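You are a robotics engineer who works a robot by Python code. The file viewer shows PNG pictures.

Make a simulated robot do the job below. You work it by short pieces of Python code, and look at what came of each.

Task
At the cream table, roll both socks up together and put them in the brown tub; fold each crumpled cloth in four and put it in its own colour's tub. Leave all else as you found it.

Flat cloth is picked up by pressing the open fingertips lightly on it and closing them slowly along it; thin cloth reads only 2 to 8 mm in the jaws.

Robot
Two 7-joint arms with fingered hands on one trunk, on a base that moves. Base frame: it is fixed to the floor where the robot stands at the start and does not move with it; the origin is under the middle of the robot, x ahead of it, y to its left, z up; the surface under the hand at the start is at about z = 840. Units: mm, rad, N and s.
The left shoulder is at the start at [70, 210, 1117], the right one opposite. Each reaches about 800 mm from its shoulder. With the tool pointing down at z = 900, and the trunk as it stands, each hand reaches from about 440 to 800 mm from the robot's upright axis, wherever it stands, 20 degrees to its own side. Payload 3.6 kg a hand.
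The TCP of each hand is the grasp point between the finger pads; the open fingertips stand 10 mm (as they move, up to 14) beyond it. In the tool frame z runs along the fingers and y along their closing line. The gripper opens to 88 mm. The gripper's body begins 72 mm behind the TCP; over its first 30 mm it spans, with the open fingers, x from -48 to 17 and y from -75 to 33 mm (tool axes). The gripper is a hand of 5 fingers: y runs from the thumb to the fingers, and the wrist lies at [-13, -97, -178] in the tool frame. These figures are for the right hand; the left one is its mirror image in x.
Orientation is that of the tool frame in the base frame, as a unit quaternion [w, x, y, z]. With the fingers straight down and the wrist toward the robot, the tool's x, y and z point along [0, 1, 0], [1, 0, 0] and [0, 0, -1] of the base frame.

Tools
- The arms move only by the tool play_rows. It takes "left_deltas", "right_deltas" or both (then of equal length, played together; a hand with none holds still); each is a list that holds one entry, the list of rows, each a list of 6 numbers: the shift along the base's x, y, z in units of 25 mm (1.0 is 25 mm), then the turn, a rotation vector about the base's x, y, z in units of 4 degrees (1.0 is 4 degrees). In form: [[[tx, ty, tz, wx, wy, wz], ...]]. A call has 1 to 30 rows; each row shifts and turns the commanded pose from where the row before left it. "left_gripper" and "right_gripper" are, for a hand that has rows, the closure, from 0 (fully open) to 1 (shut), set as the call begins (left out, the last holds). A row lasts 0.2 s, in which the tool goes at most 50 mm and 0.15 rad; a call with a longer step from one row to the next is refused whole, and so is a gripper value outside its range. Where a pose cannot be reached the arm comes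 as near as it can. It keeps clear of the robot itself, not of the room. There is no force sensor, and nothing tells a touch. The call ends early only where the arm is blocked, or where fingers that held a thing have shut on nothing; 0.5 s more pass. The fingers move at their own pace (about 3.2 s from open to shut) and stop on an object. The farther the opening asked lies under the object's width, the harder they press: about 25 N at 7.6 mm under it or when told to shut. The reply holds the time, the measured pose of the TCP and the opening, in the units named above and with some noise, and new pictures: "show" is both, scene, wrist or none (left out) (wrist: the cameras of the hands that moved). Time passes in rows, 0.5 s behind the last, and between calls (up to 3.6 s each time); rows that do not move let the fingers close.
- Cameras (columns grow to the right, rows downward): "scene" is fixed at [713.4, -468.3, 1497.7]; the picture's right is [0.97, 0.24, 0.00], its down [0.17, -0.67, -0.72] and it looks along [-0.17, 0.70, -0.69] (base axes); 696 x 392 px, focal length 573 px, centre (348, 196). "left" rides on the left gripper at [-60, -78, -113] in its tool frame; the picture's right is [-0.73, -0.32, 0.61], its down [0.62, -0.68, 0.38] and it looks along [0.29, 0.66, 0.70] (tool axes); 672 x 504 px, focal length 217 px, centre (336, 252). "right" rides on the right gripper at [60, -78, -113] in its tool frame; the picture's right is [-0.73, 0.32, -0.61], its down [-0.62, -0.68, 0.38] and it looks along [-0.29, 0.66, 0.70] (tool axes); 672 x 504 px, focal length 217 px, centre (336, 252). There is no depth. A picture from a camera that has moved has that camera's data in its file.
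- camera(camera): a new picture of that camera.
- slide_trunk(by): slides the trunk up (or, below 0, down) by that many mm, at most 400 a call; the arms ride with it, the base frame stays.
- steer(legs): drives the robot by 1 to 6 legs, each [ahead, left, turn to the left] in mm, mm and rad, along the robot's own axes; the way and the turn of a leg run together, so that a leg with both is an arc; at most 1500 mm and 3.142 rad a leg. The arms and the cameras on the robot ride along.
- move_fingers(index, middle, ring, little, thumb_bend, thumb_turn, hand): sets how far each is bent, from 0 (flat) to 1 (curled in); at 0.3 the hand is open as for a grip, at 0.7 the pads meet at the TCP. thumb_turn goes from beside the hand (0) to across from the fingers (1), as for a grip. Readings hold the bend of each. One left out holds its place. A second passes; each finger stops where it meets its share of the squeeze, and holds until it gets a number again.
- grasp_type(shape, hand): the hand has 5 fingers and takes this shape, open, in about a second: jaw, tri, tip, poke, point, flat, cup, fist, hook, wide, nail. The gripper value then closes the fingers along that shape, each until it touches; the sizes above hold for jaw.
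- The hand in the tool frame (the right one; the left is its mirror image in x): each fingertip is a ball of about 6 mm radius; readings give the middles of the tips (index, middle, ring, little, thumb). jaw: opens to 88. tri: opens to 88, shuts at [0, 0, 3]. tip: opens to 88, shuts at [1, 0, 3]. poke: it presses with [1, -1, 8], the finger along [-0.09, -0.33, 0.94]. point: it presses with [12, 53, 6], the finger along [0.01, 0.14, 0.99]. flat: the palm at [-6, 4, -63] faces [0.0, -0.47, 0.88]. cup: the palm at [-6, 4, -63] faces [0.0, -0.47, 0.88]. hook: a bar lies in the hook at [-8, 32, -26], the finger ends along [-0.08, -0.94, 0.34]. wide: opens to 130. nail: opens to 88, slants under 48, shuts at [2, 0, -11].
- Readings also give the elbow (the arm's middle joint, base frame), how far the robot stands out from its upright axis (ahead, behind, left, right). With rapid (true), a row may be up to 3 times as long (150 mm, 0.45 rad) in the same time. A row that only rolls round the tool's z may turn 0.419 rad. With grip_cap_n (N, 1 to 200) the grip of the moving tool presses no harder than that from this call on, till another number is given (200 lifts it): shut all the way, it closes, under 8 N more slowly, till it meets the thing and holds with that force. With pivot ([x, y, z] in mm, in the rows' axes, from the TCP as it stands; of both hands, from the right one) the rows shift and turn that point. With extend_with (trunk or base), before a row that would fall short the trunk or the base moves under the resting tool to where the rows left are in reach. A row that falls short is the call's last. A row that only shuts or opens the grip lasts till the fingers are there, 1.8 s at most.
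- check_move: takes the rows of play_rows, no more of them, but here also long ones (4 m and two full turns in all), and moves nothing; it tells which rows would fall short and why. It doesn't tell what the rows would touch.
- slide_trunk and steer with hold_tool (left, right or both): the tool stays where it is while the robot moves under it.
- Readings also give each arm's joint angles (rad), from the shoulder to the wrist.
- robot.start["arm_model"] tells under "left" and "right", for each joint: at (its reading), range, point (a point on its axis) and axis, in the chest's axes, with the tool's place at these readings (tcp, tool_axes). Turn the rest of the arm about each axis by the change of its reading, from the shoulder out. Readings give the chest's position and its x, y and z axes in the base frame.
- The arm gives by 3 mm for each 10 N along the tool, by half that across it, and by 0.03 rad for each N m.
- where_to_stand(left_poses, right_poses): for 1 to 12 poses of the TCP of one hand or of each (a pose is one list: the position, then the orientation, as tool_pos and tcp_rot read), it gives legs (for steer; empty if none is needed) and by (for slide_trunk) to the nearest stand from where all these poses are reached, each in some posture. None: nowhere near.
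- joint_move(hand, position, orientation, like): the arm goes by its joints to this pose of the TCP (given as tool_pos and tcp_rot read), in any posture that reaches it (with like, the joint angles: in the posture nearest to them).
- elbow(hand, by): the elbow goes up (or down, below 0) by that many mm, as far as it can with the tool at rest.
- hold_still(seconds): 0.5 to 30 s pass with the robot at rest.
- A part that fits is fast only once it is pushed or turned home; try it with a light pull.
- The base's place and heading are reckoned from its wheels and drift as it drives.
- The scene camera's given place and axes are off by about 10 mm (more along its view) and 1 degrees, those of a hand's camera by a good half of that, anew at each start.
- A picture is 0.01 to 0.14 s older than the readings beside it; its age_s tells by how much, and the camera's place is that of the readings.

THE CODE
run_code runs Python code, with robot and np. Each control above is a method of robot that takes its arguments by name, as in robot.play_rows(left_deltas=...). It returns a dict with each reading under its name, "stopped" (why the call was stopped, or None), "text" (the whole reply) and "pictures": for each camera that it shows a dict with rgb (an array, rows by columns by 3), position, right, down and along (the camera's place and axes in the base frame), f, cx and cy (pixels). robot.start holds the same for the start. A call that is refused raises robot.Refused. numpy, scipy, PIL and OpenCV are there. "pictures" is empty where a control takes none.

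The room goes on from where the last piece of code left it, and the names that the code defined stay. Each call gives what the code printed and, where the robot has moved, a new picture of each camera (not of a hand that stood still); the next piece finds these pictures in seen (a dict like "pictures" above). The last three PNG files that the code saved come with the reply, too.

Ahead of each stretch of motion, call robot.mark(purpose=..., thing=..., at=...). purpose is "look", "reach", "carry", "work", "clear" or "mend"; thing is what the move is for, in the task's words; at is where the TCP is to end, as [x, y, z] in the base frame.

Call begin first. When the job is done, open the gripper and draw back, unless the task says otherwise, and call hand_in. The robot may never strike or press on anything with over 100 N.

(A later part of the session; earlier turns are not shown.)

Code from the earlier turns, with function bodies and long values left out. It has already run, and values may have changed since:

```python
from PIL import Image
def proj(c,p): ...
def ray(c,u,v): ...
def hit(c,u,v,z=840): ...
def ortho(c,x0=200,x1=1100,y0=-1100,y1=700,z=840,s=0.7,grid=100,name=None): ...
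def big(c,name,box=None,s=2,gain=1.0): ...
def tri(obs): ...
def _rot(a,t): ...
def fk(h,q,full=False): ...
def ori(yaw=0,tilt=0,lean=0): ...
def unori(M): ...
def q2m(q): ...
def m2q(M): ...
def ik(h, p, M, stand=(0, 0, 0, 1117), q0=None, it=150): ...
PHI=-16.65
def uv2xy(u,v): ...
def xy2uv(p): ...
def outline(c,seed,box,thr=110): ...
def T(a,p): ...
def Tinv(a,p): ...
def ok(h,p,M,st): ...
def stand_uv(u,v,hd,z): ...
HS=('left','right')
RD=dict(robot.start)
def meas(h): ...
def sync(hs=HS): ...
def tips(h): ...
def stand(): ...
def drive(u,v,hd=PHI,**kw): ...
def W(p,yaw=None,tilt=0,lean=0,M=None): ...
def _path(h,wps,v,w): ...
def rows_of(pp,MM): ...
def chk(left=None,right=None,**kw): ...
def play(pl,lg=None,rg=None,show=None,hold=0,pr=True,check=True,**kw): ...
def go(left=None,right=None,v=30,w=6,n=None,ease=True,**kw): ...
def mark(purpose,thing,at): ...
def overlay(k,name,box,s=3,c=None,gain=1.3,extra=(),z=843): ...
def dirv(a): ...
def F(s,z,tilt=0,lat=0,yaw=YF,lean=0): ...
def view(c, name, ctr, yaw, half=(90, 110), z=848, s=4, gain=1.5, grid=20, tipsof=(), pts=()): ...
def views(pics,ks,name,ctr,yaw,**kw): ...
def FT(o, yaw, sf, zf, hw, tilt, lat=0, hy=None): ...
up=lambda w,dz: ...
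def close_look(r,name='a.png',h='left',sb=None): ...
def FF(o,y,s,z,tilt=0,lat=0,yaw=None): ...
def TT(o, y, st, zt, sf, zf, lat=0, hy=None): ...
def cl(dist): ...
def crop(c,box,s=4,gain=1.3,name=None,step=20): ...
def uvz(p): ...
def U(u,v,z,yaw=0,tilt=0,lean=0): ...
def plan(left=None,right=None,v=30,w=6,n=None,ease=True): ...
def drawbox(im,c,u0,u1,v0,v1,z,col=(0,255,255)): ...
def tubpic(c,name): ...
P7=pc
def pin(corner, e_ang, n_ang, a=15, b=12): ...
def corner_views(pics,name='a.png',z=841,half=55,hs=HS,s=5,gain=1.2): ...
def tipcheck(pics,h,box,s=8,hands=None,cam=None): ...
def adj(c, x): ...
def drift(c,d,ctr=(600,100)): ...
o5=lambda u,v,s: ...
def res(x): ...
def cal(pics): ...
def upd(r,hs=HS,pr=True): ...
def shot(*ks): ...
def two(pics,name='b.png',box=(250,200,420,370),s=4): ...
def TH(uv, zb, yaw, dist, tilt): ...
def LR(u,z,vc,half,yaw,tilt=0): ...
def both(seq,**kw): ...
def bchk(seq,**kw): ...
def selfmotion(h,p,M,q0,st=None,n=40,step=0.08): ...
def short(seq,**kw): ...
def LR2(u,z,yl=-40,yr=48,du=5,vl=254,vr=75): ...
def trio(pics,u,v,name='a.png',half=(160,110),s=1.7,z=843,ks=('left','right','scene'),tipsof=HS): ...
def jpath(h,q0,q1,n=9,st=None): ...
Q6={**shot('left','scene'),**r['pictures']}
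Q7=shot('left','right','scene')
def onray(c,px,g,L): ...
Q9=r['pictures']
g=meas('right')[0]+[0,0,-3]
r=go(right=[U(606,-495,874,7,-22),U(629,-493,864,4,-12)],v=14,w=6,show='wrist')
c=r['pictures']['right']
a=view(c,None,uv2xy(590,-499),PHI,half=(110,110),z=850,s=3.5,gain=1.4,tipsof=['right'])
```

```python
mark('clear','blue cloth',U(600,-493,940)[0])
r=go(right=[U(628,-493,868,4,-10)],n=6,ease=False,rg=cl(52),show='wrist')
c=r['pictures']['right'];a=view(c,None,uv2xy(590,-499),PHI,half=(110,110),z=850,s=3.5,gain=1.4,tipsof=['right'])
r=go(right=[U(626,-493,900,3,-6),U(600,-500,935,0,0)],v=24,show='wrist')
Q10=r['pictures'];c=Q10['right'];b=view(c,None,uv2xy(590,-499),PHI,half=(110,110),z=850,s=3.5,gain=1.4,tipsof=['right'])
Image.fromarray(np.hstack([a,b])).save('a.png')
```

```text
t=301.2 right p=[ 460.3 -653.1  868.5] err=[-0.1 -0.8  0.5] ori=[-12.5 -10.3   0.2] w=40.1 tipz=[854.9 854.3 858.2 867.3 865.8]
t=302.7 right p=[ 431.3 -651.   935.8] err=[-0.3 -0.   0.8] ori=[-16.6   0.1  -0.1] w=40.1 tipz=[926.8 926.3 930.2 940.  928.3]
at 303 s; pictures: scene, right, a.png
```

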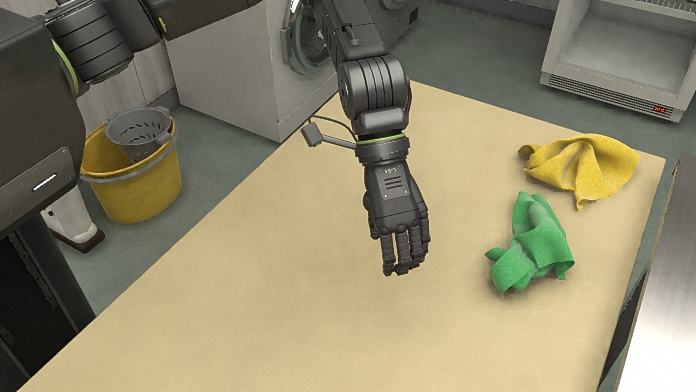

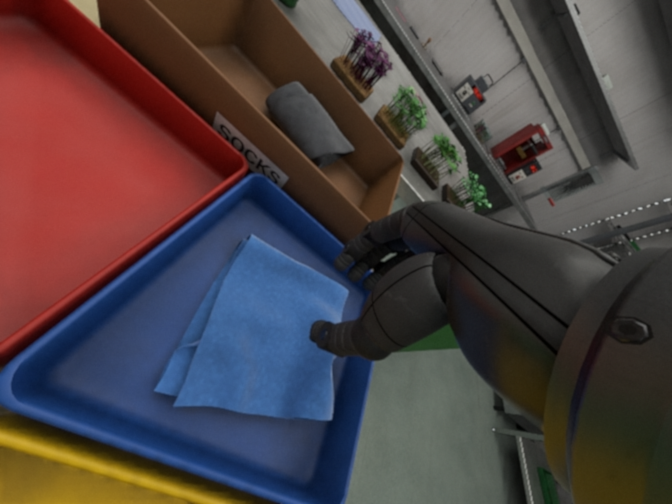

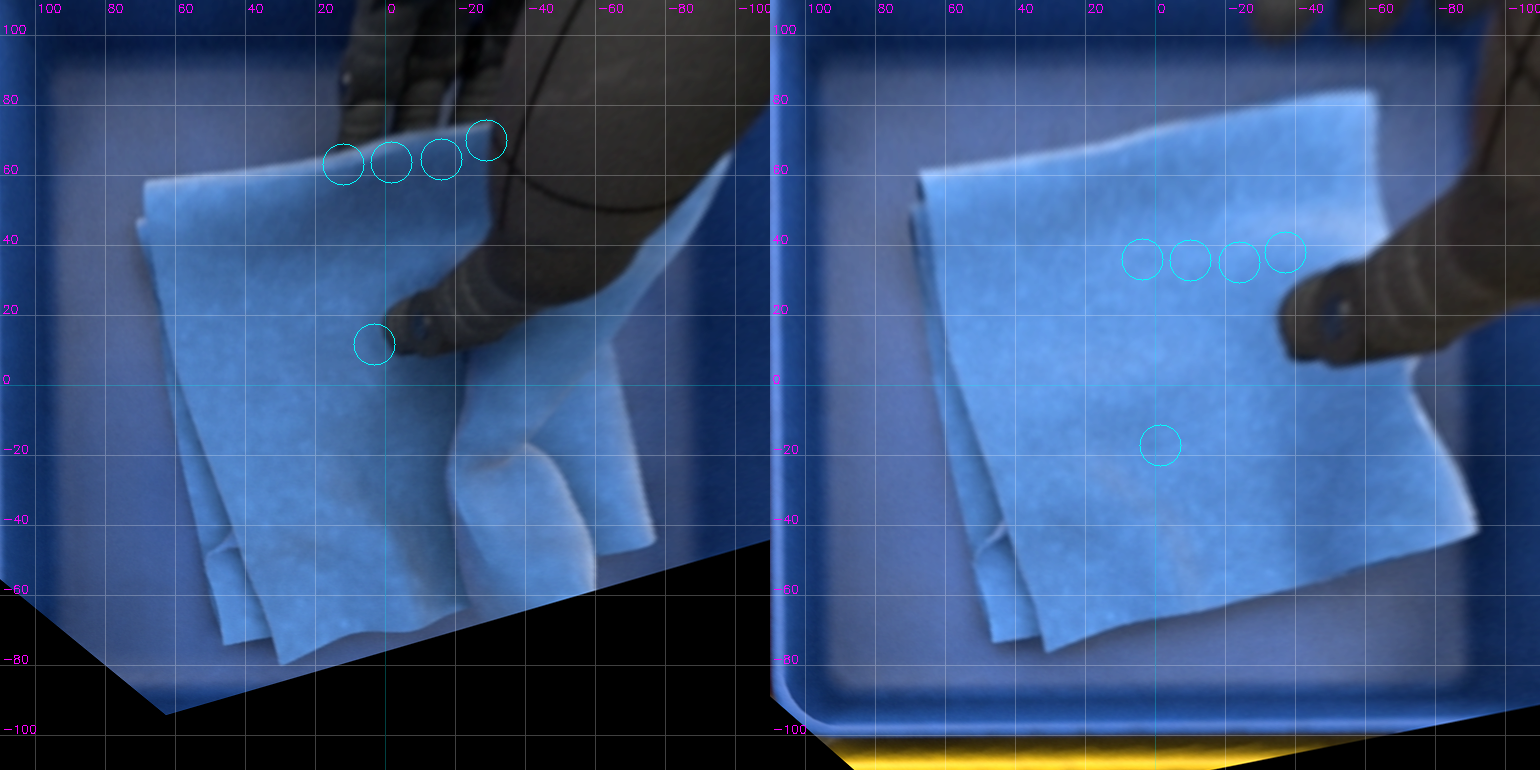

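```python
def avg(k,n=3):
    ps=[shot(k)[k] for i in range(n)];c=dict(ps[0]);c['rgb']=np.mean([p['rgb'] for p in ps],0).astype('u1');return c
LA=avg('left')
crop(LA,(305,75,435,205),s=8,gain=1.9,name='a.png',step=10)
crop(Q6['right'],(45,70,245,225),s=6,gain=1.3,name='b.png',step=10)
ims=[view(c,None,uv2xy(730,-70),PHI,half=(130,130),z=855,s=3,gain=g) for c,g in ((LA,1.8),(Q6['right'],1.3))]
Image.fromarray(np.hstack(ims)).save('c.png')
print(uvz(LA['position']),uvz(Q6['right']['position']))
```

```text
[ 502.  196. 1059.] [ 513. -233. 1140.]
at 303 s; pictures: a.png, b.png, c.png
```

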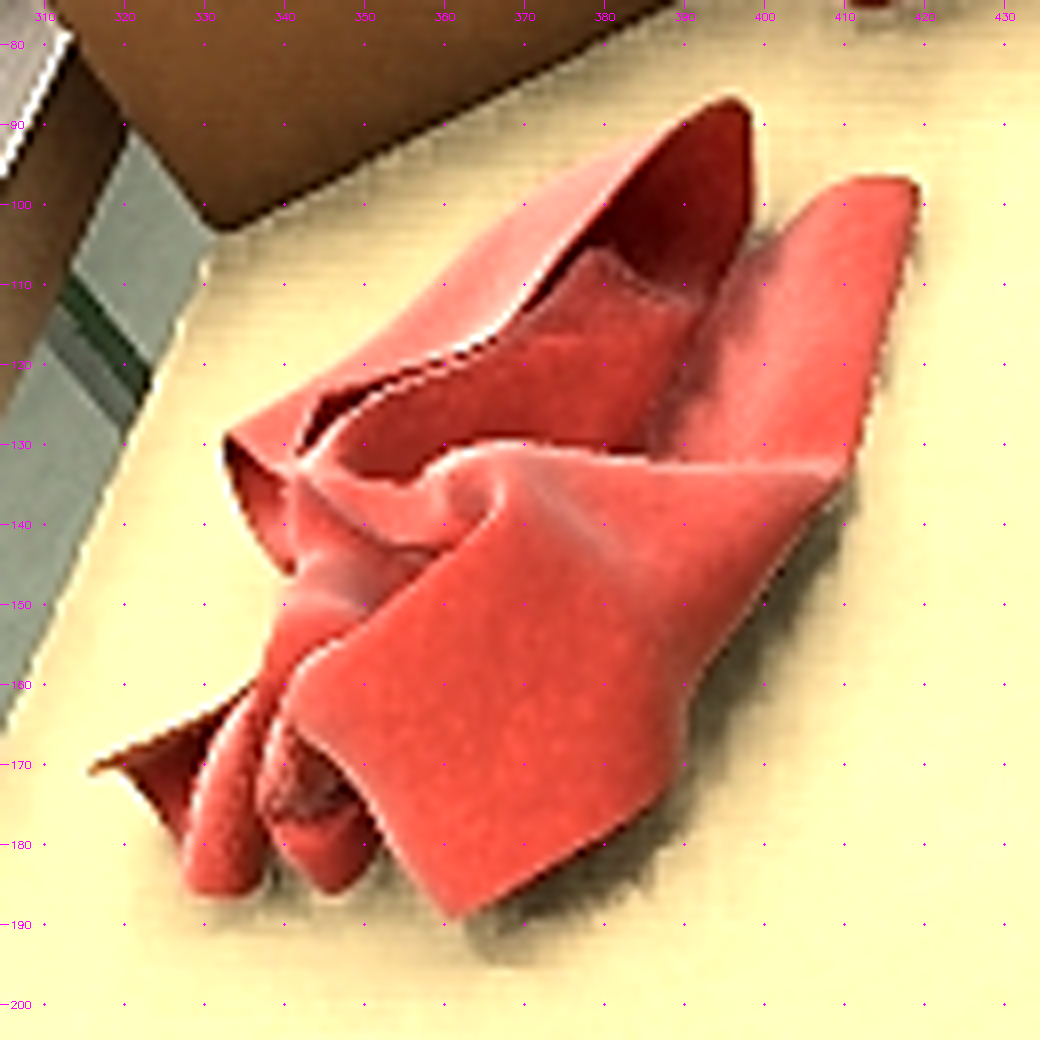

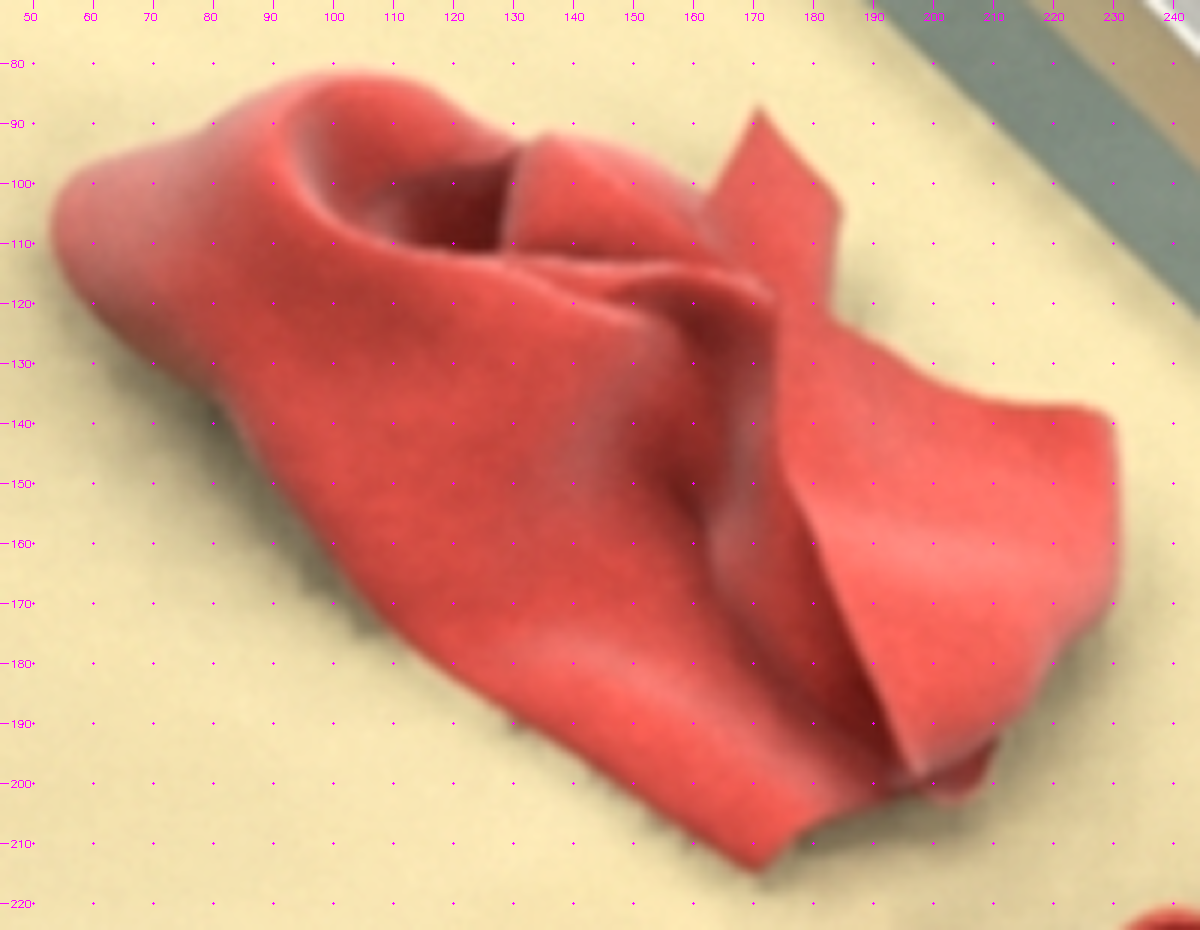

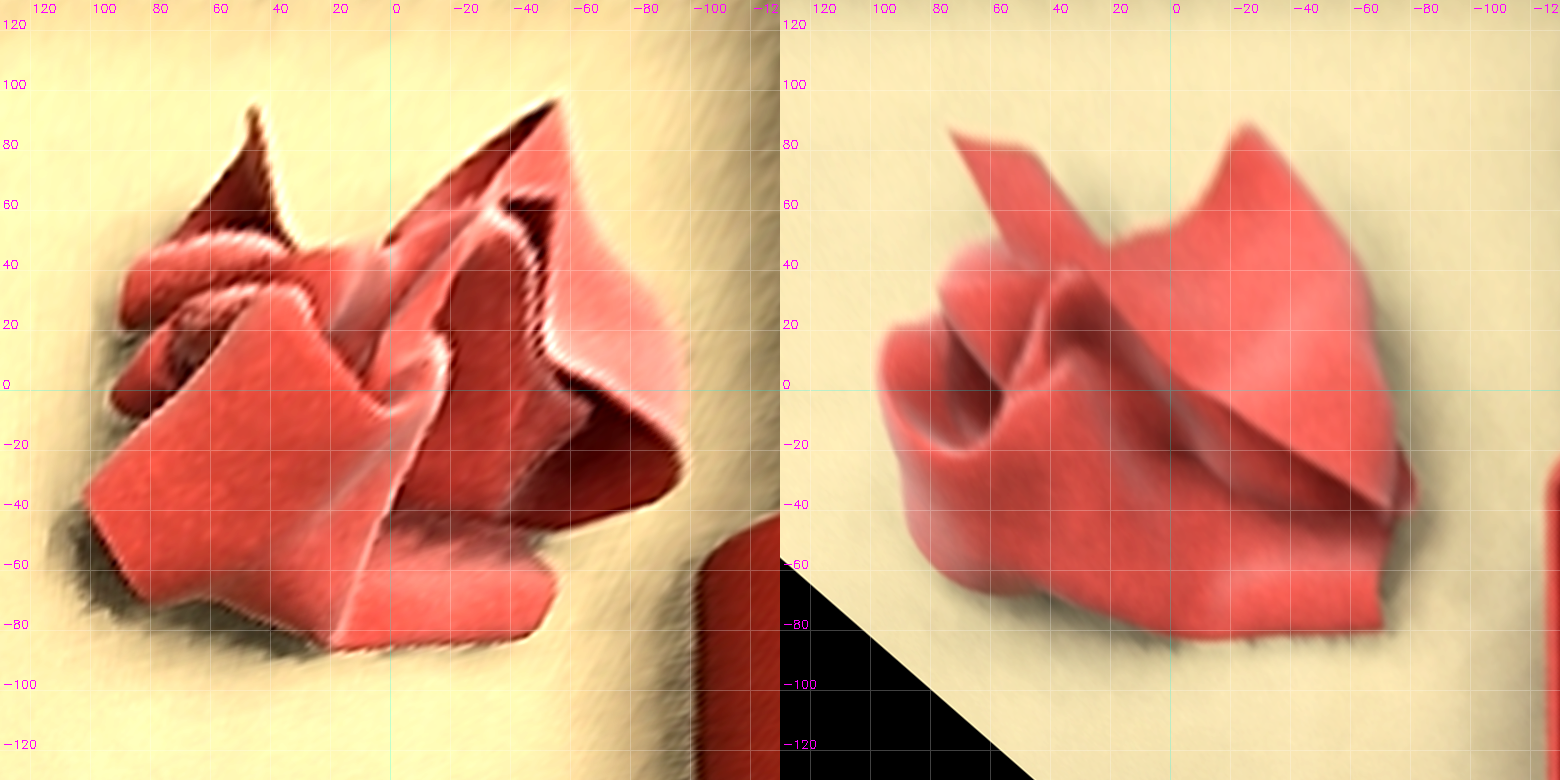

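```python
R6=Q6['right']
def T(*obs):
    p,e=tri(list(obs));print(uvz(p),e);return p
A=T((LA,315.5,171),(R6,171,87))
T((LA,335,160),(R6,185,104))
T((LA,333,129),(R6,229,138))
T((LA,396,87),(R6,197,199))
T((LA,419,97),(R6,171,215))
T((LA,367,131),(R6,154,123))
# epipolar helper
def epi(c1,px,c2,zs=(840,850,860,870,880,890,900)):
    for z in zs: p=hit(c1,*px,z);print(z,uvz(p),proj(c2,p)[0].round(1))
epi(R6,(163,102),LA);epi(R6,(185,104),LA);epi(LA,(361,189),R6)
for k in ['P','P1','P2','P3','P4','P5','P6','P7','P8','Q','Q3','Q5']:
    d=globals()[k]
    for h,c in d.items():
        px,dd=proj(c,A)
        if dd>0 and 0<px[0]<c['rgb'].shape[1] and 0<px[1]<c['rgb'].shape[0]: print(k,h,px.round(),round(float(dd)),uvz(c['position']))
```

```text
[801.  -8. 869.] [[0.1, 0.0], [0.1, -0.2]]
[787. -37. 863.] [[-5.6, -1.7], [-3.6, 6.2]]
[ 803. -102.  870.] [[-0.3, -0.1], [-0.2, 0.4]]
[ 686. -145.  865.] [[1.3, 0.1], [0.9, -1.3]]
[ 657. -137.  842.] [[0.3, -0.0], [0.2, -0.3]]
[713. -58. 879.] [[-5.1, -1.2], [-3.8, 5.4]]
840 [796.  -2. 840.] [327.2 183.4]
850 [787. -10. 850.] [328.8 175.7]
860 [777. -18. 860.] [330.5 167.5]
870 [768. -26. 870.] [332.3 158.8]
880 [758. -33. 880.] [334.2 149.5]
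890 [749. -41. 890.] [336.3 139.6]
900 [740. -49. 900.] [338.5 129. ]
840 [825. -14. 840.] [318.8 180.2]
850 [814. -21. 850.] [320.4 172.9]
860 [804. -28. 860.] [322.  165.2]
870 [794. -36. 870.] [323.8 156.9]
880 [783. -43. 880.] [325.6 148.1]
890 [773. -50. 890.] [327.6 138.7]
900 [763. -58. 900.] [329.8 128.7]
840 [711.  20. 840.] [ 85.1 102.2]
850 [701.  28. 850.] [66.9 90.6]
860 [692.  36. 860.] [46.3 77.5]
870 [682.  44. 870.] [22.6 62.4]
880 [672.  52. 880.] [-4.7 45. ]
890 [663.  60. 890.] [-36.7  24.7]
900 [653.  68. 900.] [-74.7   0.6]
P right [339. 207.] 403 [ 473.  -34. 1115.]
P1 right [356. 203.] 441 [ 430.   83. 1115.]
P2 right [443. 181.] 431 [316. -46. 986.]
P2 left [370.  53.] 266 [487. 132. 987.]
P3 right [481. 412.] 410 [ 381.  314. 1103.]
P4 right [497. 355.] 456 [ 309.  289. 1064.]
P5 right [214. 201.] 315 [ 557.   62. 1137.]
P7 right [157. 272.] 201 [ 694.  -41. 1106.]
P8 right [436. 243.] 312 [542. 179. 996.]
P8 left [330. 121.] 285 [627. 246. 996.]
Q left [338. 109.] 358 [ 503.  263. 1016.]
Q right [444. 340.] 275 [ 513.   44. 1013.]
Q3 left [337.  91.] 456 [ 458.  404. 1059.]
Q5 left [337.  91.] 456 [ 459.  404. 1059.]
at 303 s; pictures: none, as the robot has not moved
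```

```python
ims=[]
for k,h in [('P7','right'),('P5','right'),('P8','left'),('P','right')]:
    c=globals()[k][h];ims.append(view(c,None,uv2xy(740,-55),PHI,half=(110,110),z=862,s=3,gain=1.8 if h=='left' else 1.3))
Image.fromarray(np.vstack([np.hstack(ims[:2]),np.hstack(ims[2:])])).save('a.png')
crop(P7['right'],(110,220,350,440),s=4.5,gain=1.3,name='b.png',step=20);
```

```text
at 303 s; pictures: a.png, b.png
```

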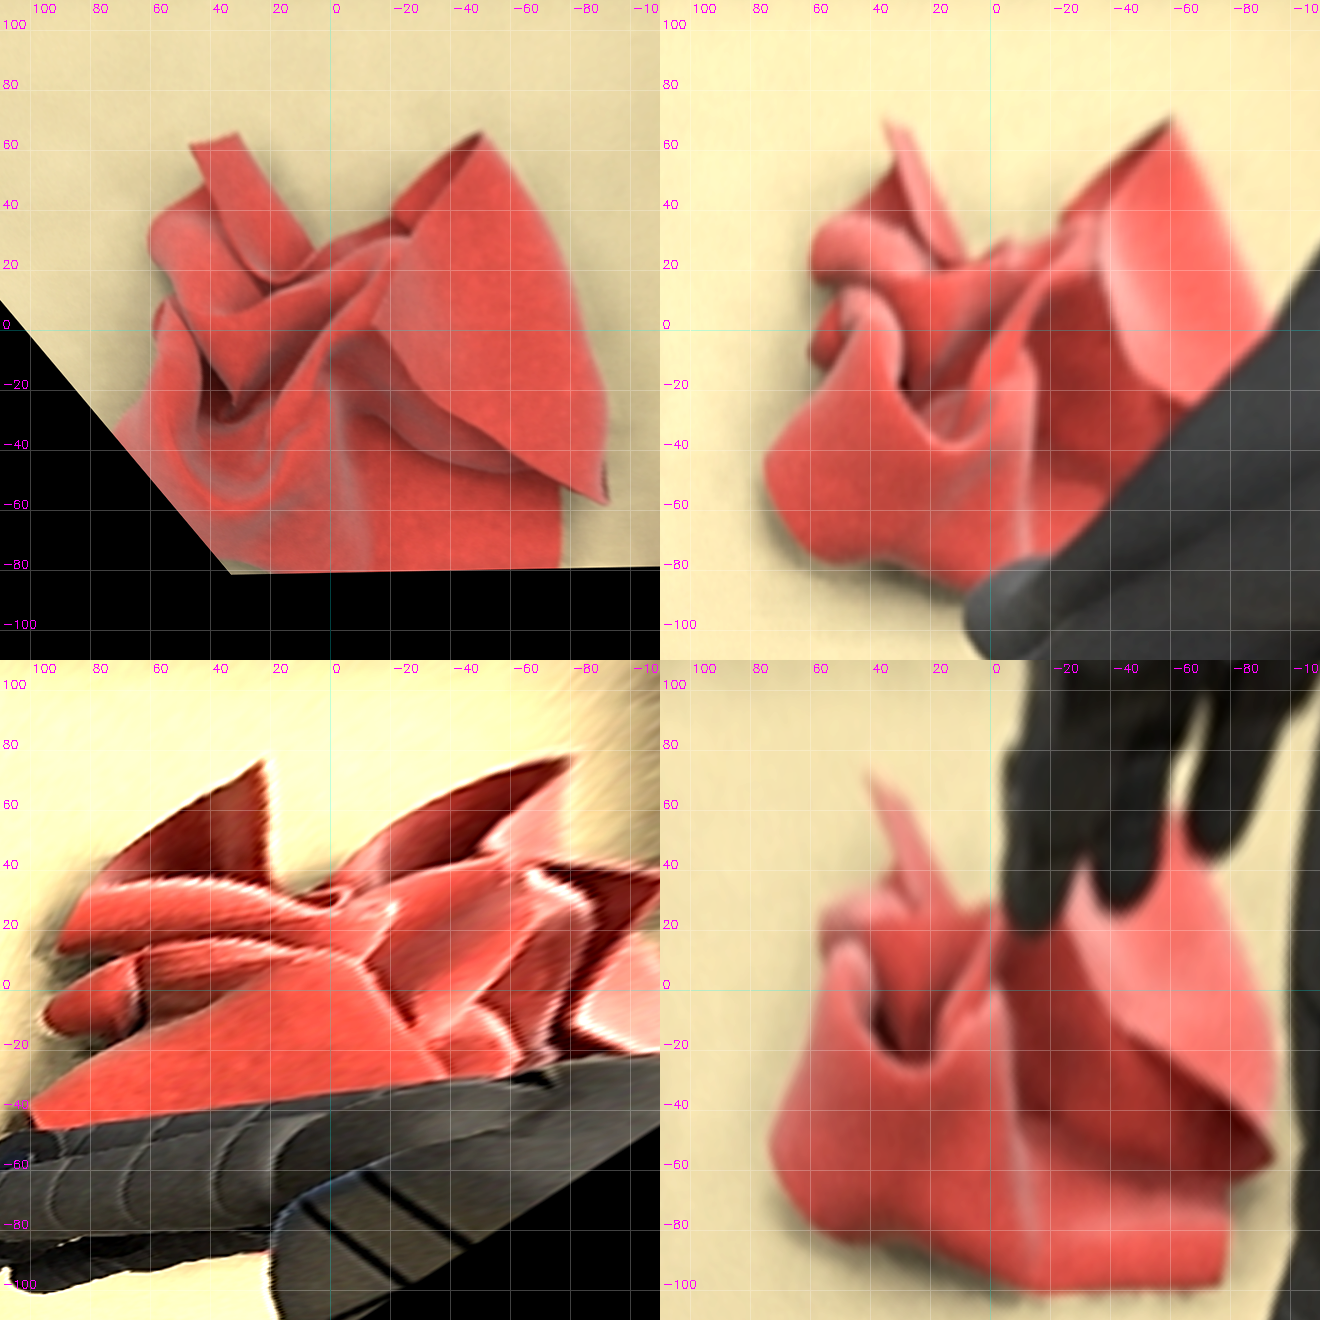

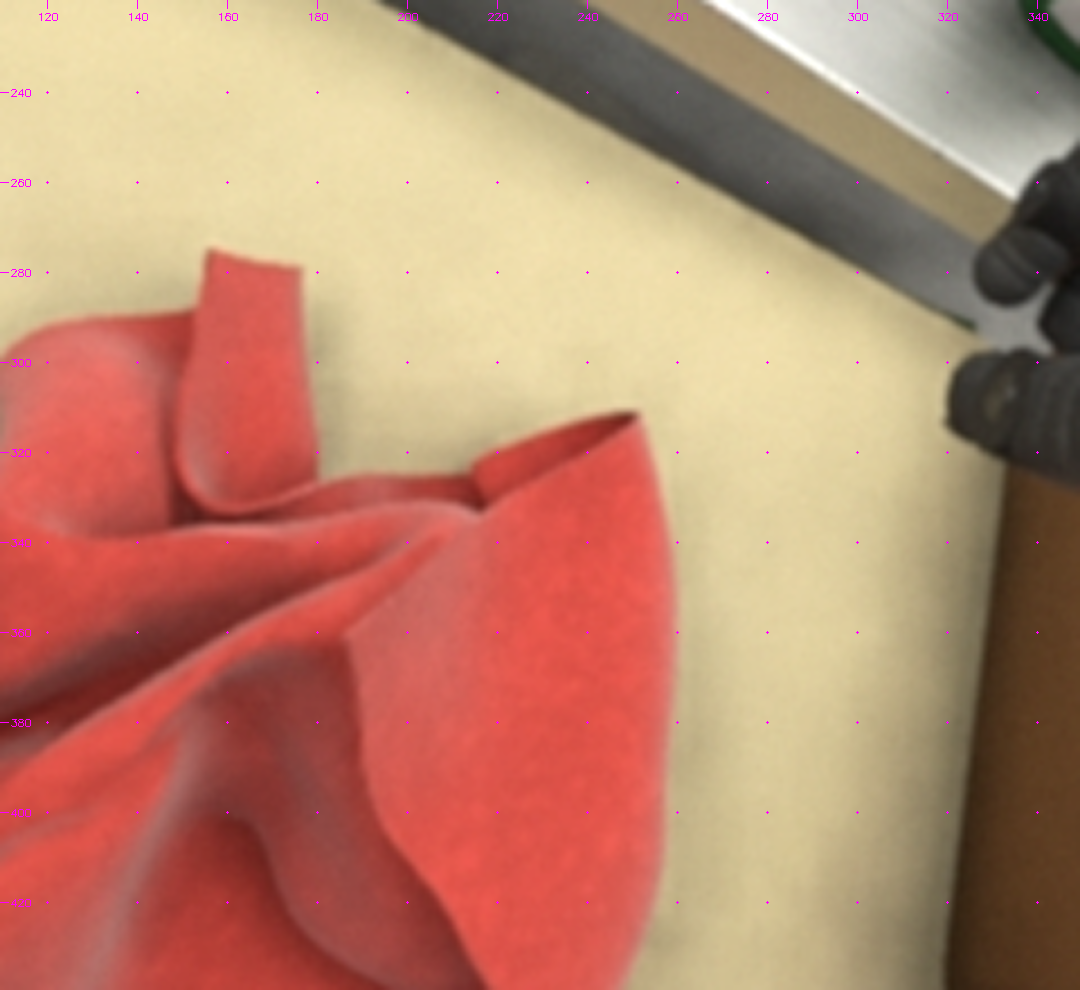

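```python
T((LA,367,117),(R6,174,148),(P7['right'],187,361))
T((R6,171,87),(P7['right'],156,275),(LA,315.5,171));T((R6,185,104),(P7['right'],176,279))
gA=U(786,-17,858,-85,0,25)
print(ik('left',*gA,stand(),q0=RD['left_joint angles'])[:4])
L=[U(700,80,935,-65,0,12),U(768,-17,897,-85,0,25)];Rr=[U(610,-350,985,0,3),U(640,-215,975,15,8)]
chk(left=L+[gA],right=Rr+[Rr[-1]])
mark('reach','red cloth',gA[0])
r=go(left=L,right=Rr,lg=cl(38),rg=cl(60),show='wrist')
Q11=r['pictures']
ims=[view(Q11[h],None,uv2xy(780,-20),PHI,half=(70,70),z=862,s=5,gain=1.7 if h=='left' else 1.3,tipsof=['left'],grid=10) for h in HS]
Image.fromarray(np.hstack(ims)).save('a.png')
for h in HS: print(h,proj(Q11[h],A))
```

```text
[726. -79. 872.] [[-5.5, 8.0], [1.6, -5.0], [4.1, 22.1]]
[800.  -8. 870.] [[-0.4, 0.1], [0.2, -1.7], [0.6, -0.4]]
[810. -23. 853.] [[-0.5, -0.1], [0.7, -0.3]]
(array([ 1.30517292,  0.16394714, -1.28983644,  0.73891743,  1.6062927 ,
       -0.85570832, -1.23128422]), np.float64(2.5039536162470283e-13), np.float64(0.5580116814171133), 6)
13 rows: every row is in reach
left fingertips at the last pose, as now bent (base frame): [[739.0, -269.0, 853.0], [752.0, -272.0, 859.0], [763.0, -274.0, 866.0], [770.0, -278.0, 882.0], [756.0, -210.0, 856.0]]
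right fingertips at the last pose, as now bent (base frame): [[577.0, -386.0, 976.0], [577.0, -400.0, 976.0], [576.0, -414.0, 979.0], [576.0, -427.0, 989.0], [525.0, -390.0, 970.0]]
t=306.4 left p=[ 731.3 -235.7  897.3] err=[0.4 0.6 0.3] ori=[-101.6    0.    25. ] w=25.0 tipz=[884.8 892.6 899.9 916.2 889.4]
t=306.4 right p=[ 551.1 -390.7  975.4] err=[-0.5 -1.3  0.4] ori=[-1.5  8.1  0.1] w=46.1 tipz=[971.  971.7 973.4 983.8 962.8]
left (array([346.67258163, 326.47934753]), np.float64(178.51972875029617))
right (array([244.59400989, 147.31503889]), np.float64(317.5414683365131))
at 306 s; pictures: scene, right, left, a.png
```

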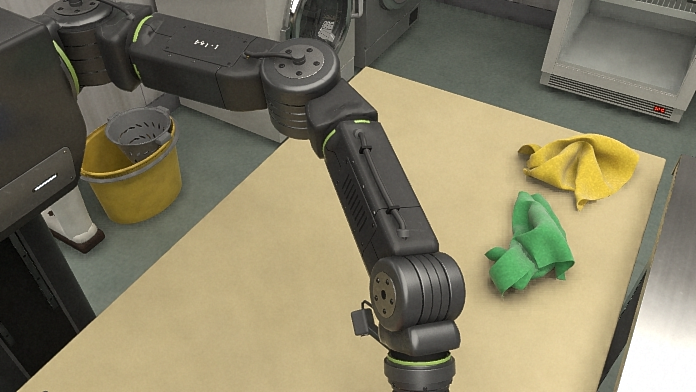

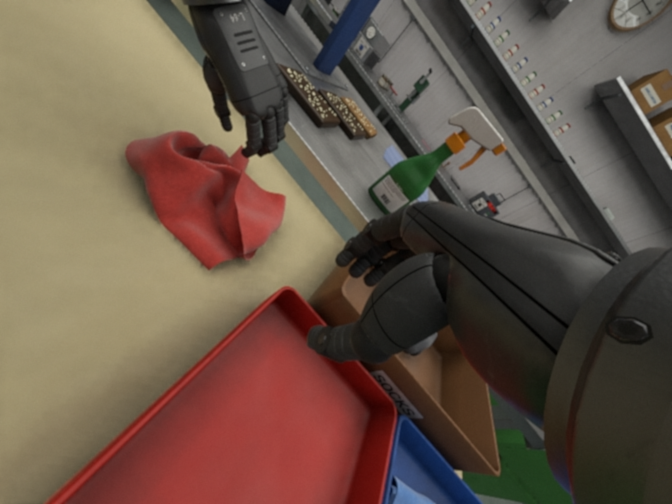

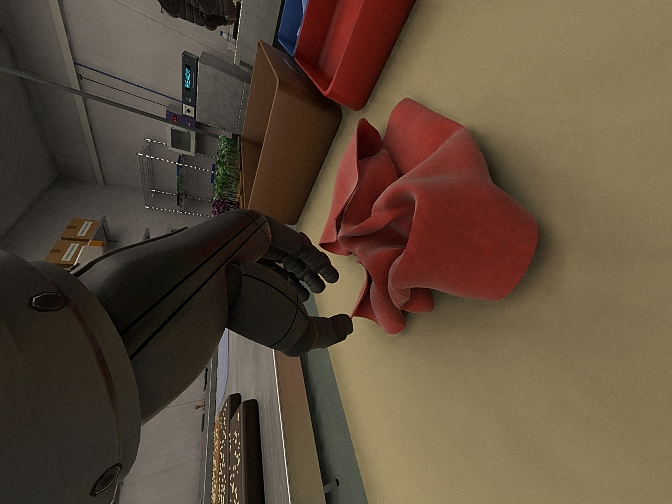

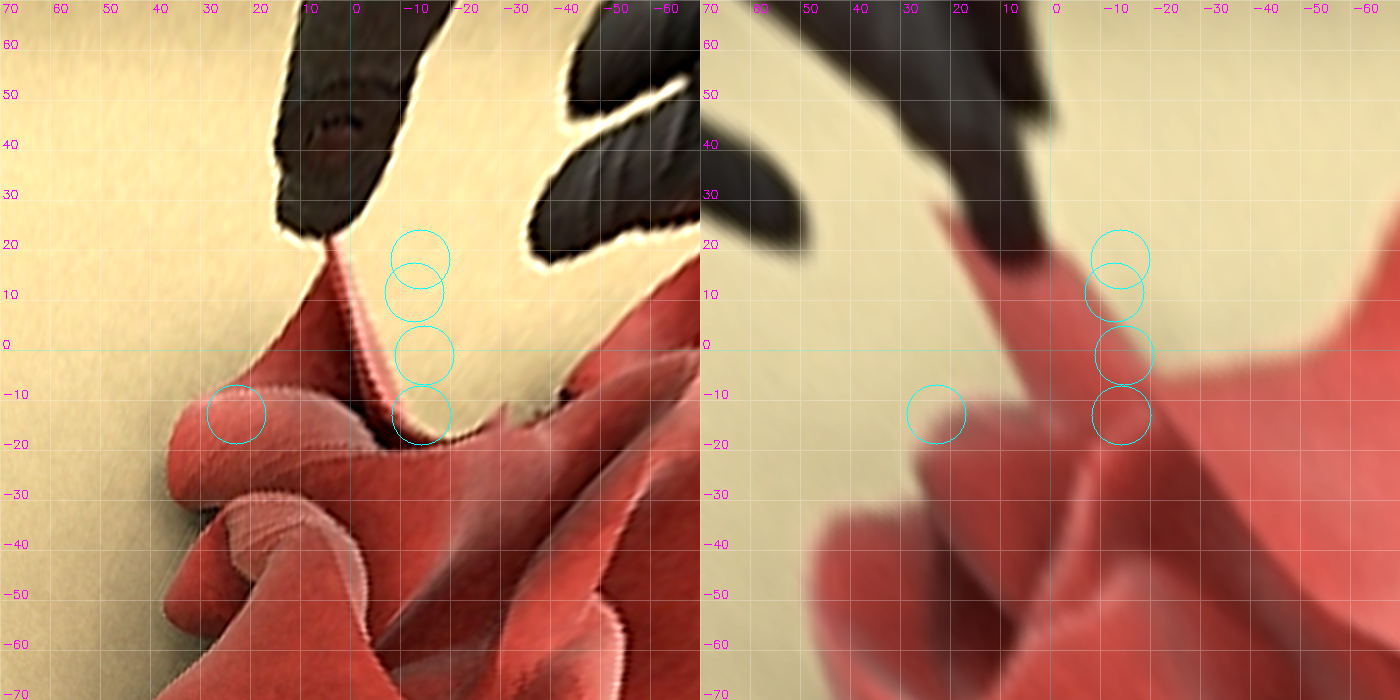

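```python
l,rr=Q11['left'],Q11['right']
Image.fromarray(np.hstack([crop(l,(330,240,420,345),s=8,gain=1.9,step=10),crop(rr,(195,125,285,230),s=8,gain=1.4,step=10)])).save('a.png')
T((l,351.5,316),(rr,241,145))
T((l,351.5,316),(LA,315.5,171))
T((l,351.5,316),(LA,315.5,171),(rr,241,145))
print(uvz(l['position']),uvz(rr['position']))
for px in [(362,290),(367,277),(375,320),(383,332)]: print(px,[uvz(hit(l,*px,z)) for z in (842,855,870)])
```

```text
[788. -10. 874.] [[-2.9, 1.1], [-1.3, 1.1]]
[810. -18. 859.] [[-3.5, 3.6], [2.4, -0.1]]
[793.  -7. 872.] [[-2.6, 6.7], [2.2, -1.5], [-0.3, 0.9]]
[655.  51. 973.] [ 536. -182. 1074.]
(362, 290) [array([797., -40., 842.]), array([783., -31., 855.]), array([767., -21., 870.])]
(367, 277) [array([784., -46., 842.]), array([771., -36., 855.]), array([756., -25., 870.])]
(375, 320) [array([796.,  -9., 842.]), array([782.,  -3., 855.]), array([766.,   4., 870.])]
(383, 332) [array([793.,   3., 842.]), array([779.,   8., 855.]), array([763.,  14., 870.])]
at 306 s; pictures: a.png
```

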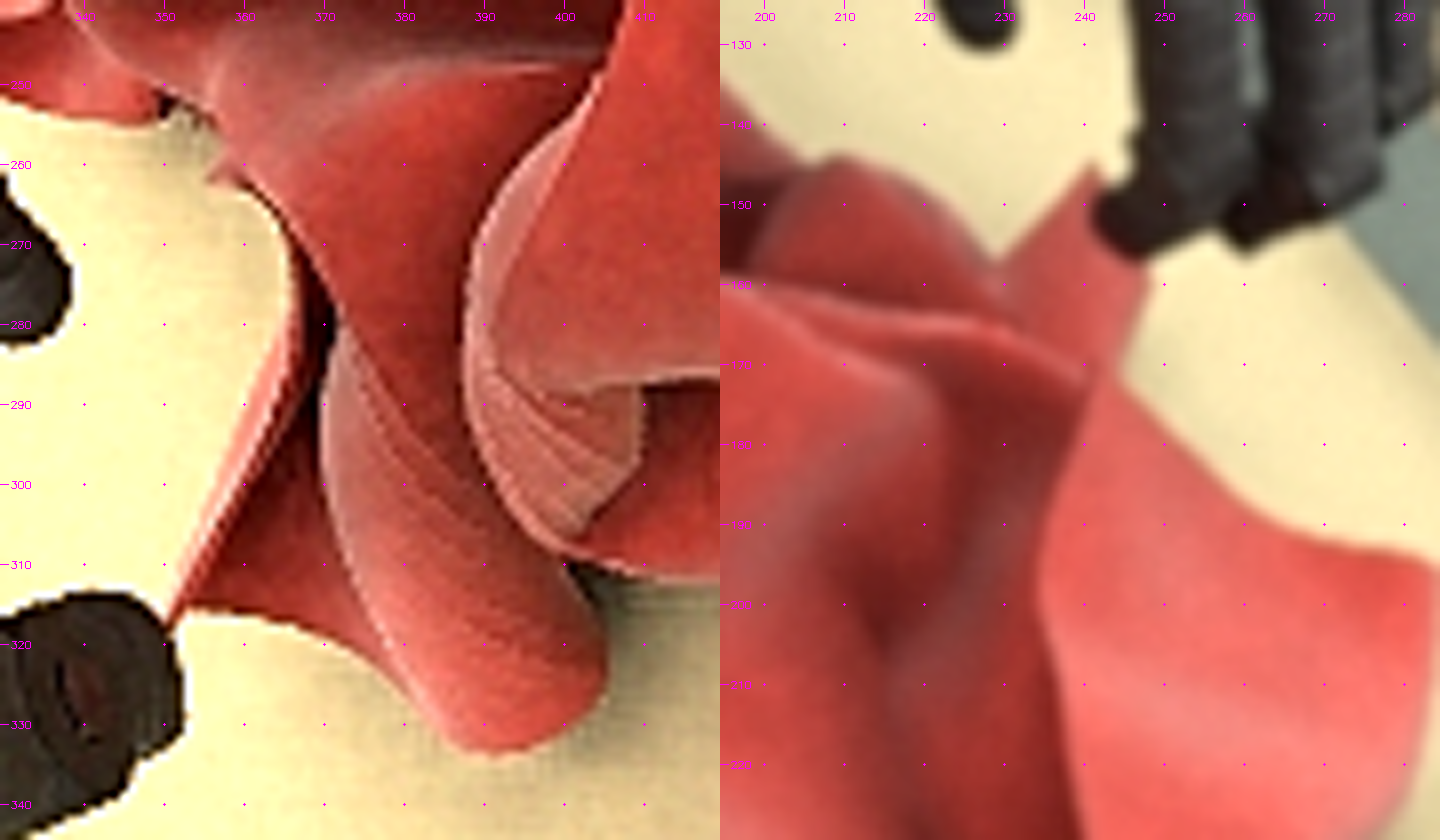

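```python
gA=U(789,-21,859,-83,0,25)
r=go(left=[U(780,-21,884,-83,0,25),gA],v=14,lg=cl(50),show='wrist')
a=crop(r['pictures']['left'],(270,215,440,370),s=4,gain=1.9,step=1000)
r=go(left=[gA],n=1,hold=6,lg=1,show='wrist',grip_cap_n=25)
print(RD['left_fingertips'])
b=crop(r['pictures']['left'],(270,215,440,370),s=4,gain=1.9,step=1000)
c=crop(shot('right')['right'],(190,110,310,219),s=620/109,gain=1.4,step=1000)
Image.fromarray(np.hstack([a,b,c[:620]])).save('a.png')
```

```text
t=307.7 left p=[ 750.  -245.7  859.1] err=[0.1 0.5 0.1] ori=[-99.6  -0.1  24.8] w=37.4 tipz=[848.7 854.8 861.5 877.4 851.5]
t=311.3 left p=[ 750.2 -245.4  859. ] err=[0.3 0.8 0. ] ori=[-99.6  -0.1  24.8] w=0.0 tipz=[846.5 853.8 863.1 878.  850.1]
[[-6.9, 3.8, 4.0], [9.1, 0.6, 3.3], [23.5, -1.8, -0.3], [36.6, 0.4, -10.6], [-0.1, -3.4, 3.2]]
at 311 s; pictures: scene, left
```

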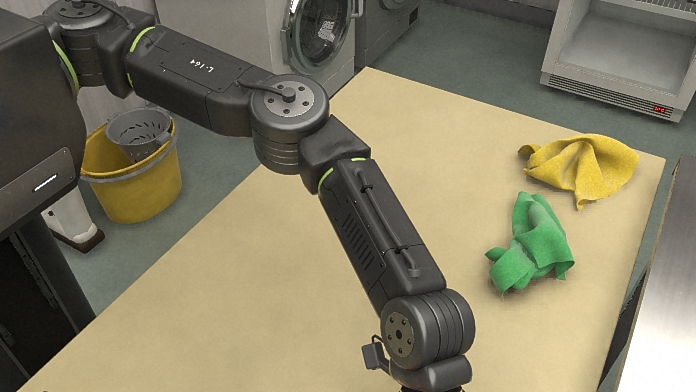

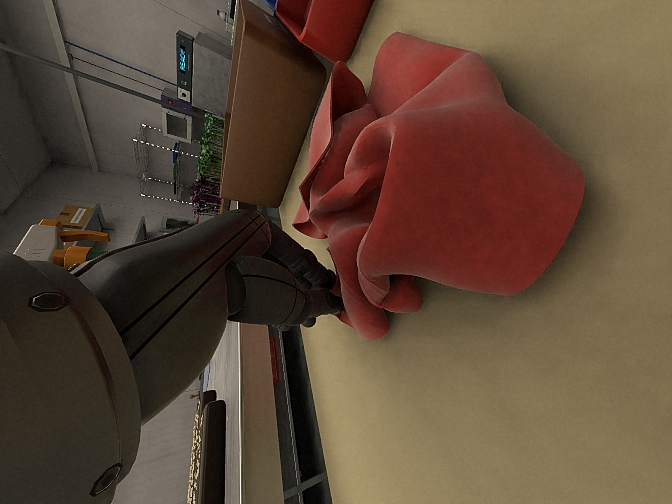

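```python
print(a.shape,b.shape,c.shape)
Image.fromarray(np.hstack([a,b])).save('d.png');Image.fromarray(c).save('e.png')
```

```text
(620, 680, 3) (620, 680, 3) (620, 683, 3)
at 311 s; pictures: d.png, e.png
```

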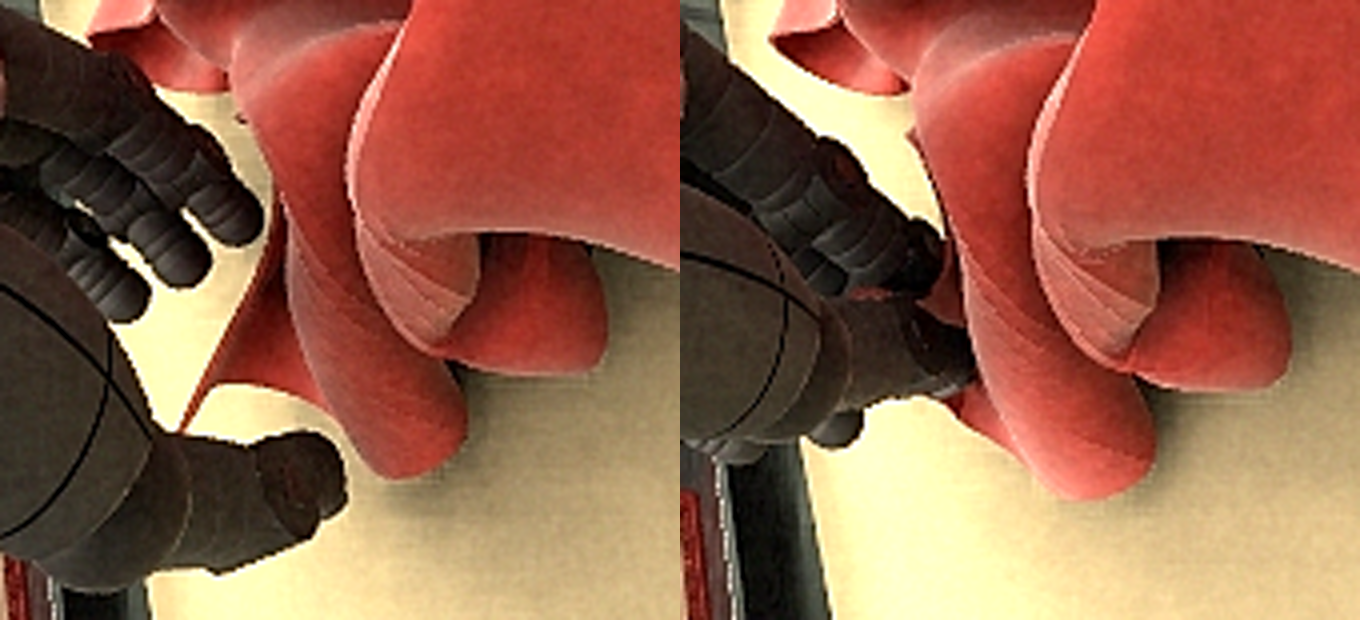

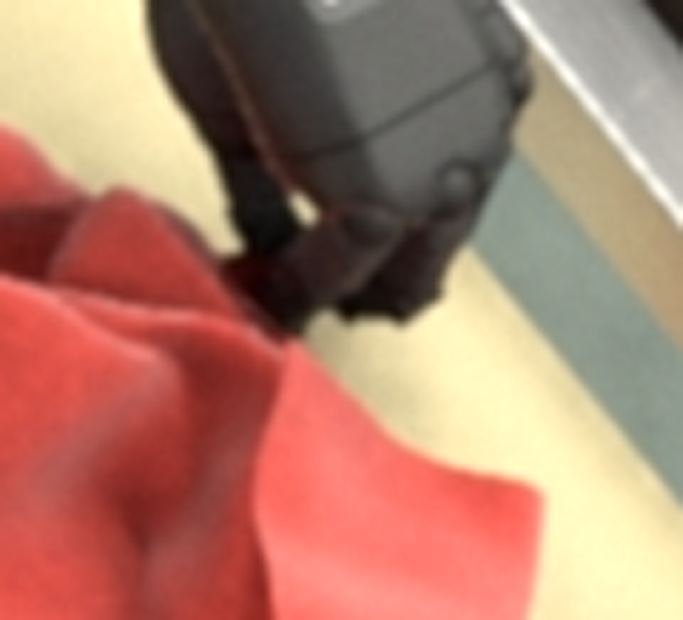

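```python
L=[U(775,-12,950,-75,5,20),U(700,45,1110,-50,20,8),U(640,90,1225,-35,32,0)]
Rr=[U(625,-205,980,15,6,15),U(605,-165,985,12,3,45),U(595,-125,990,10,0,70)]
c=chk(left=L,right=Rr)
for z in (860,980,1225): print(proj(Q7['scene'],U(640,90,z)[0])[0].round())
for h,w in (('left',L[-1]),('right',Rr[-1])): print(h,ik(h,*w,stand(),q0=RD[h+'_joint angles'])[:4])
```

```text
16 rows: every row is in reach
left fingertips at the last pose, as now bent (base frame): [[638.0, -104.0, 1224.0], [647.0, -92.0, 1222.0], [656.0, -80.0, 1224.0], [664.0, -70.0, 1233.0], [639.0, -95.0, 1221.0]]
right fingertips at the last pose, as now bent (base frame): [[563.0, -290.0, 994.0], [563.0, -295.0, 981.0], [562.0, -303.0, 969.0], [563.0, -317.0, 960.0], [503.0, -286.0, 990.0]]
[367. 358.]
[370. 301.]
[378. 117.]
left (array([ 1.95172288,  0.93767014, -1.37538649,  1.84869293,  1.4470908 ,
       -0.87165323,  0.49806019]), np.float64(1.668078162705169e-13), np.float64(0.5420667739682634), 6)
right (array([ 0.72364525,  0.94797676, -0.73894232,  1.90848956,  1.79463576,
       -0.61402449,  0.7161425 ]), np.float64(2.3449677136823713e-13), np.float64(0.6047804413400073), 4)
at 311 s; pictures: scene
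```

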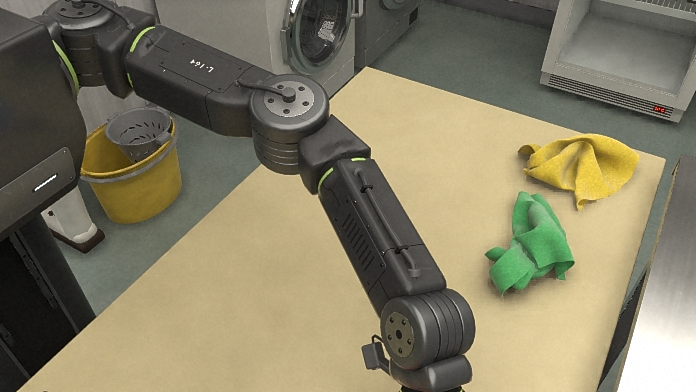

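```python
mark('work','red cloth',L[-1][0])
r=go(left=L,right=Rr,show='both',hold=2)
print(RD['left_fingertips'],uvz(RD['right_elbow']),RD['right_joint angles'],RD['left_joint angles'])
Q12=shot('left','right','scene')
crop(Q12['scene'],(290,80,470,392),s=3.5,gain=1.2,name='a.png',step=20);
```

```text
t=316.2 left p=[ 639.2  -96.6 1224.4] err=[ 0.2  0.5 -0.6] ori=[-51.6  32.    0.1] w=0.0 tipz=[1217.4 1215.7 1217.7 1227.6 1215.3]
t=316.2 right p=[ 534.  -291.3  990.6] err=[-0.2 -1.1  0.6] ori=[-6.9 -0.2 69.9] w=46.1 tipz=[988.5 975.8 962.8 953.5 983.8]
[[-6.3, 4.9, 4.2], [8.4, -1.5, 2.2], [23.5, -1.8, -0.3], [36.6, 0.4, -10.6], [1.3, -1.5, 2.7]] [ 305. -502. 1060.] [1.173, 1.107, -1.326, 1.934, 2.171, -0.346, 0.506] [2.423, 0.916, -1.967, 1.862, 1.644, -0.585, 0.513]
at 317 s; pictures: scene, right, left, a.png
```

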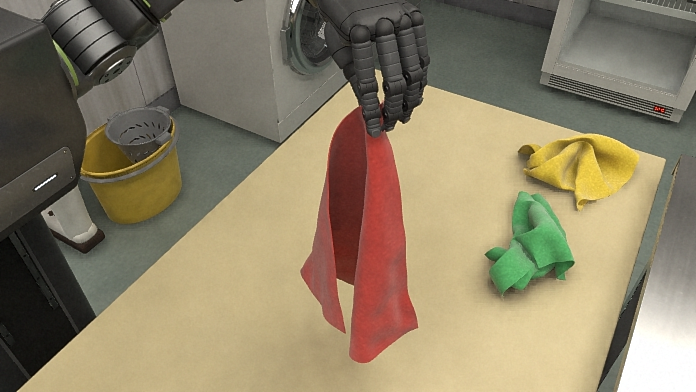

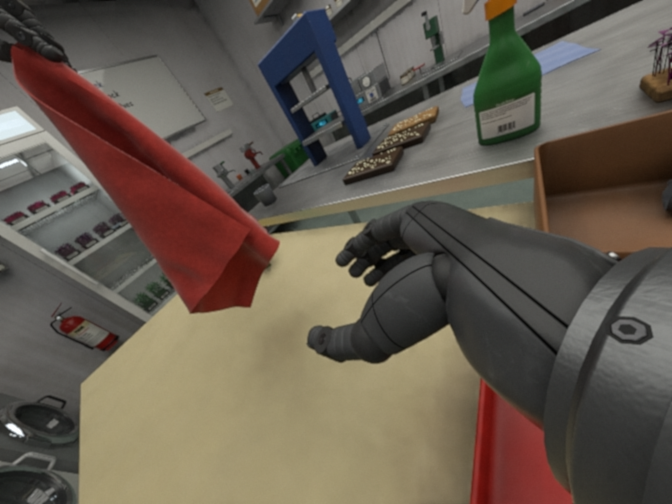

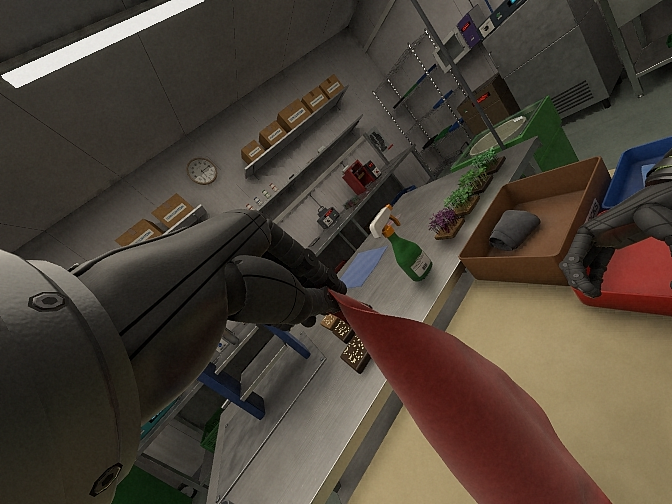

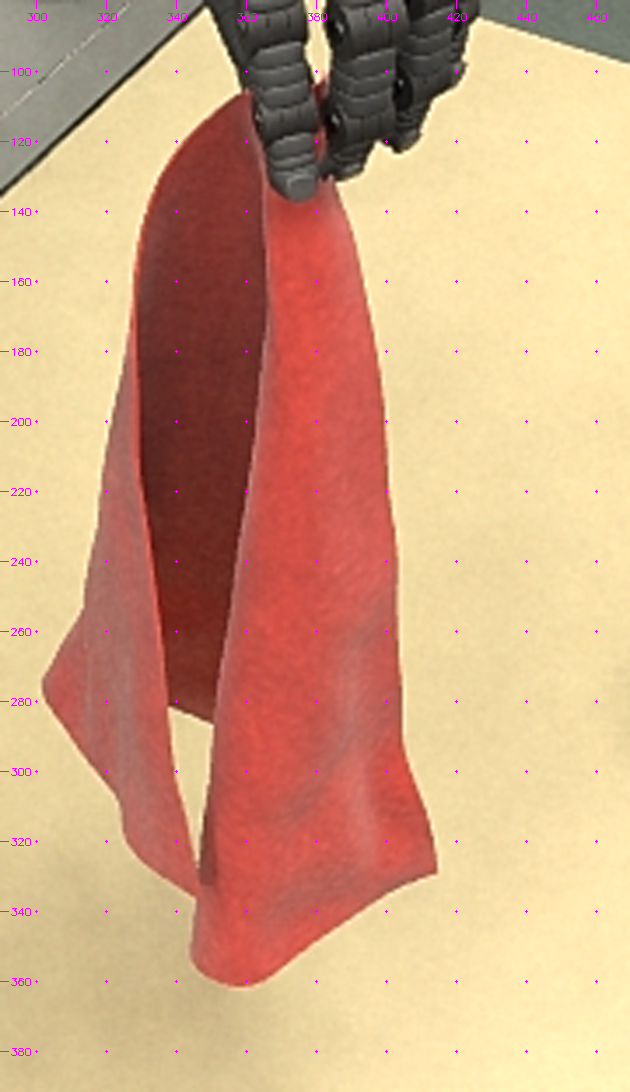

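```python
Q12={k:avg(k) for k in ('scene','right')}
crop(Q12['scene'],(290,230,430,375),s=7,gain=1.3,name='a.png',step=10)
crop(Q12['right'],(130,150,300,320),s=6,gain=1.6,name='b.png',step=10)
crop(Q12['right'],(0,20,300,320),s=3.3,gain=1.6,name='c.png',step=20);
```

```text
at 321 s; pictures: a.png, b.png, c.png
```

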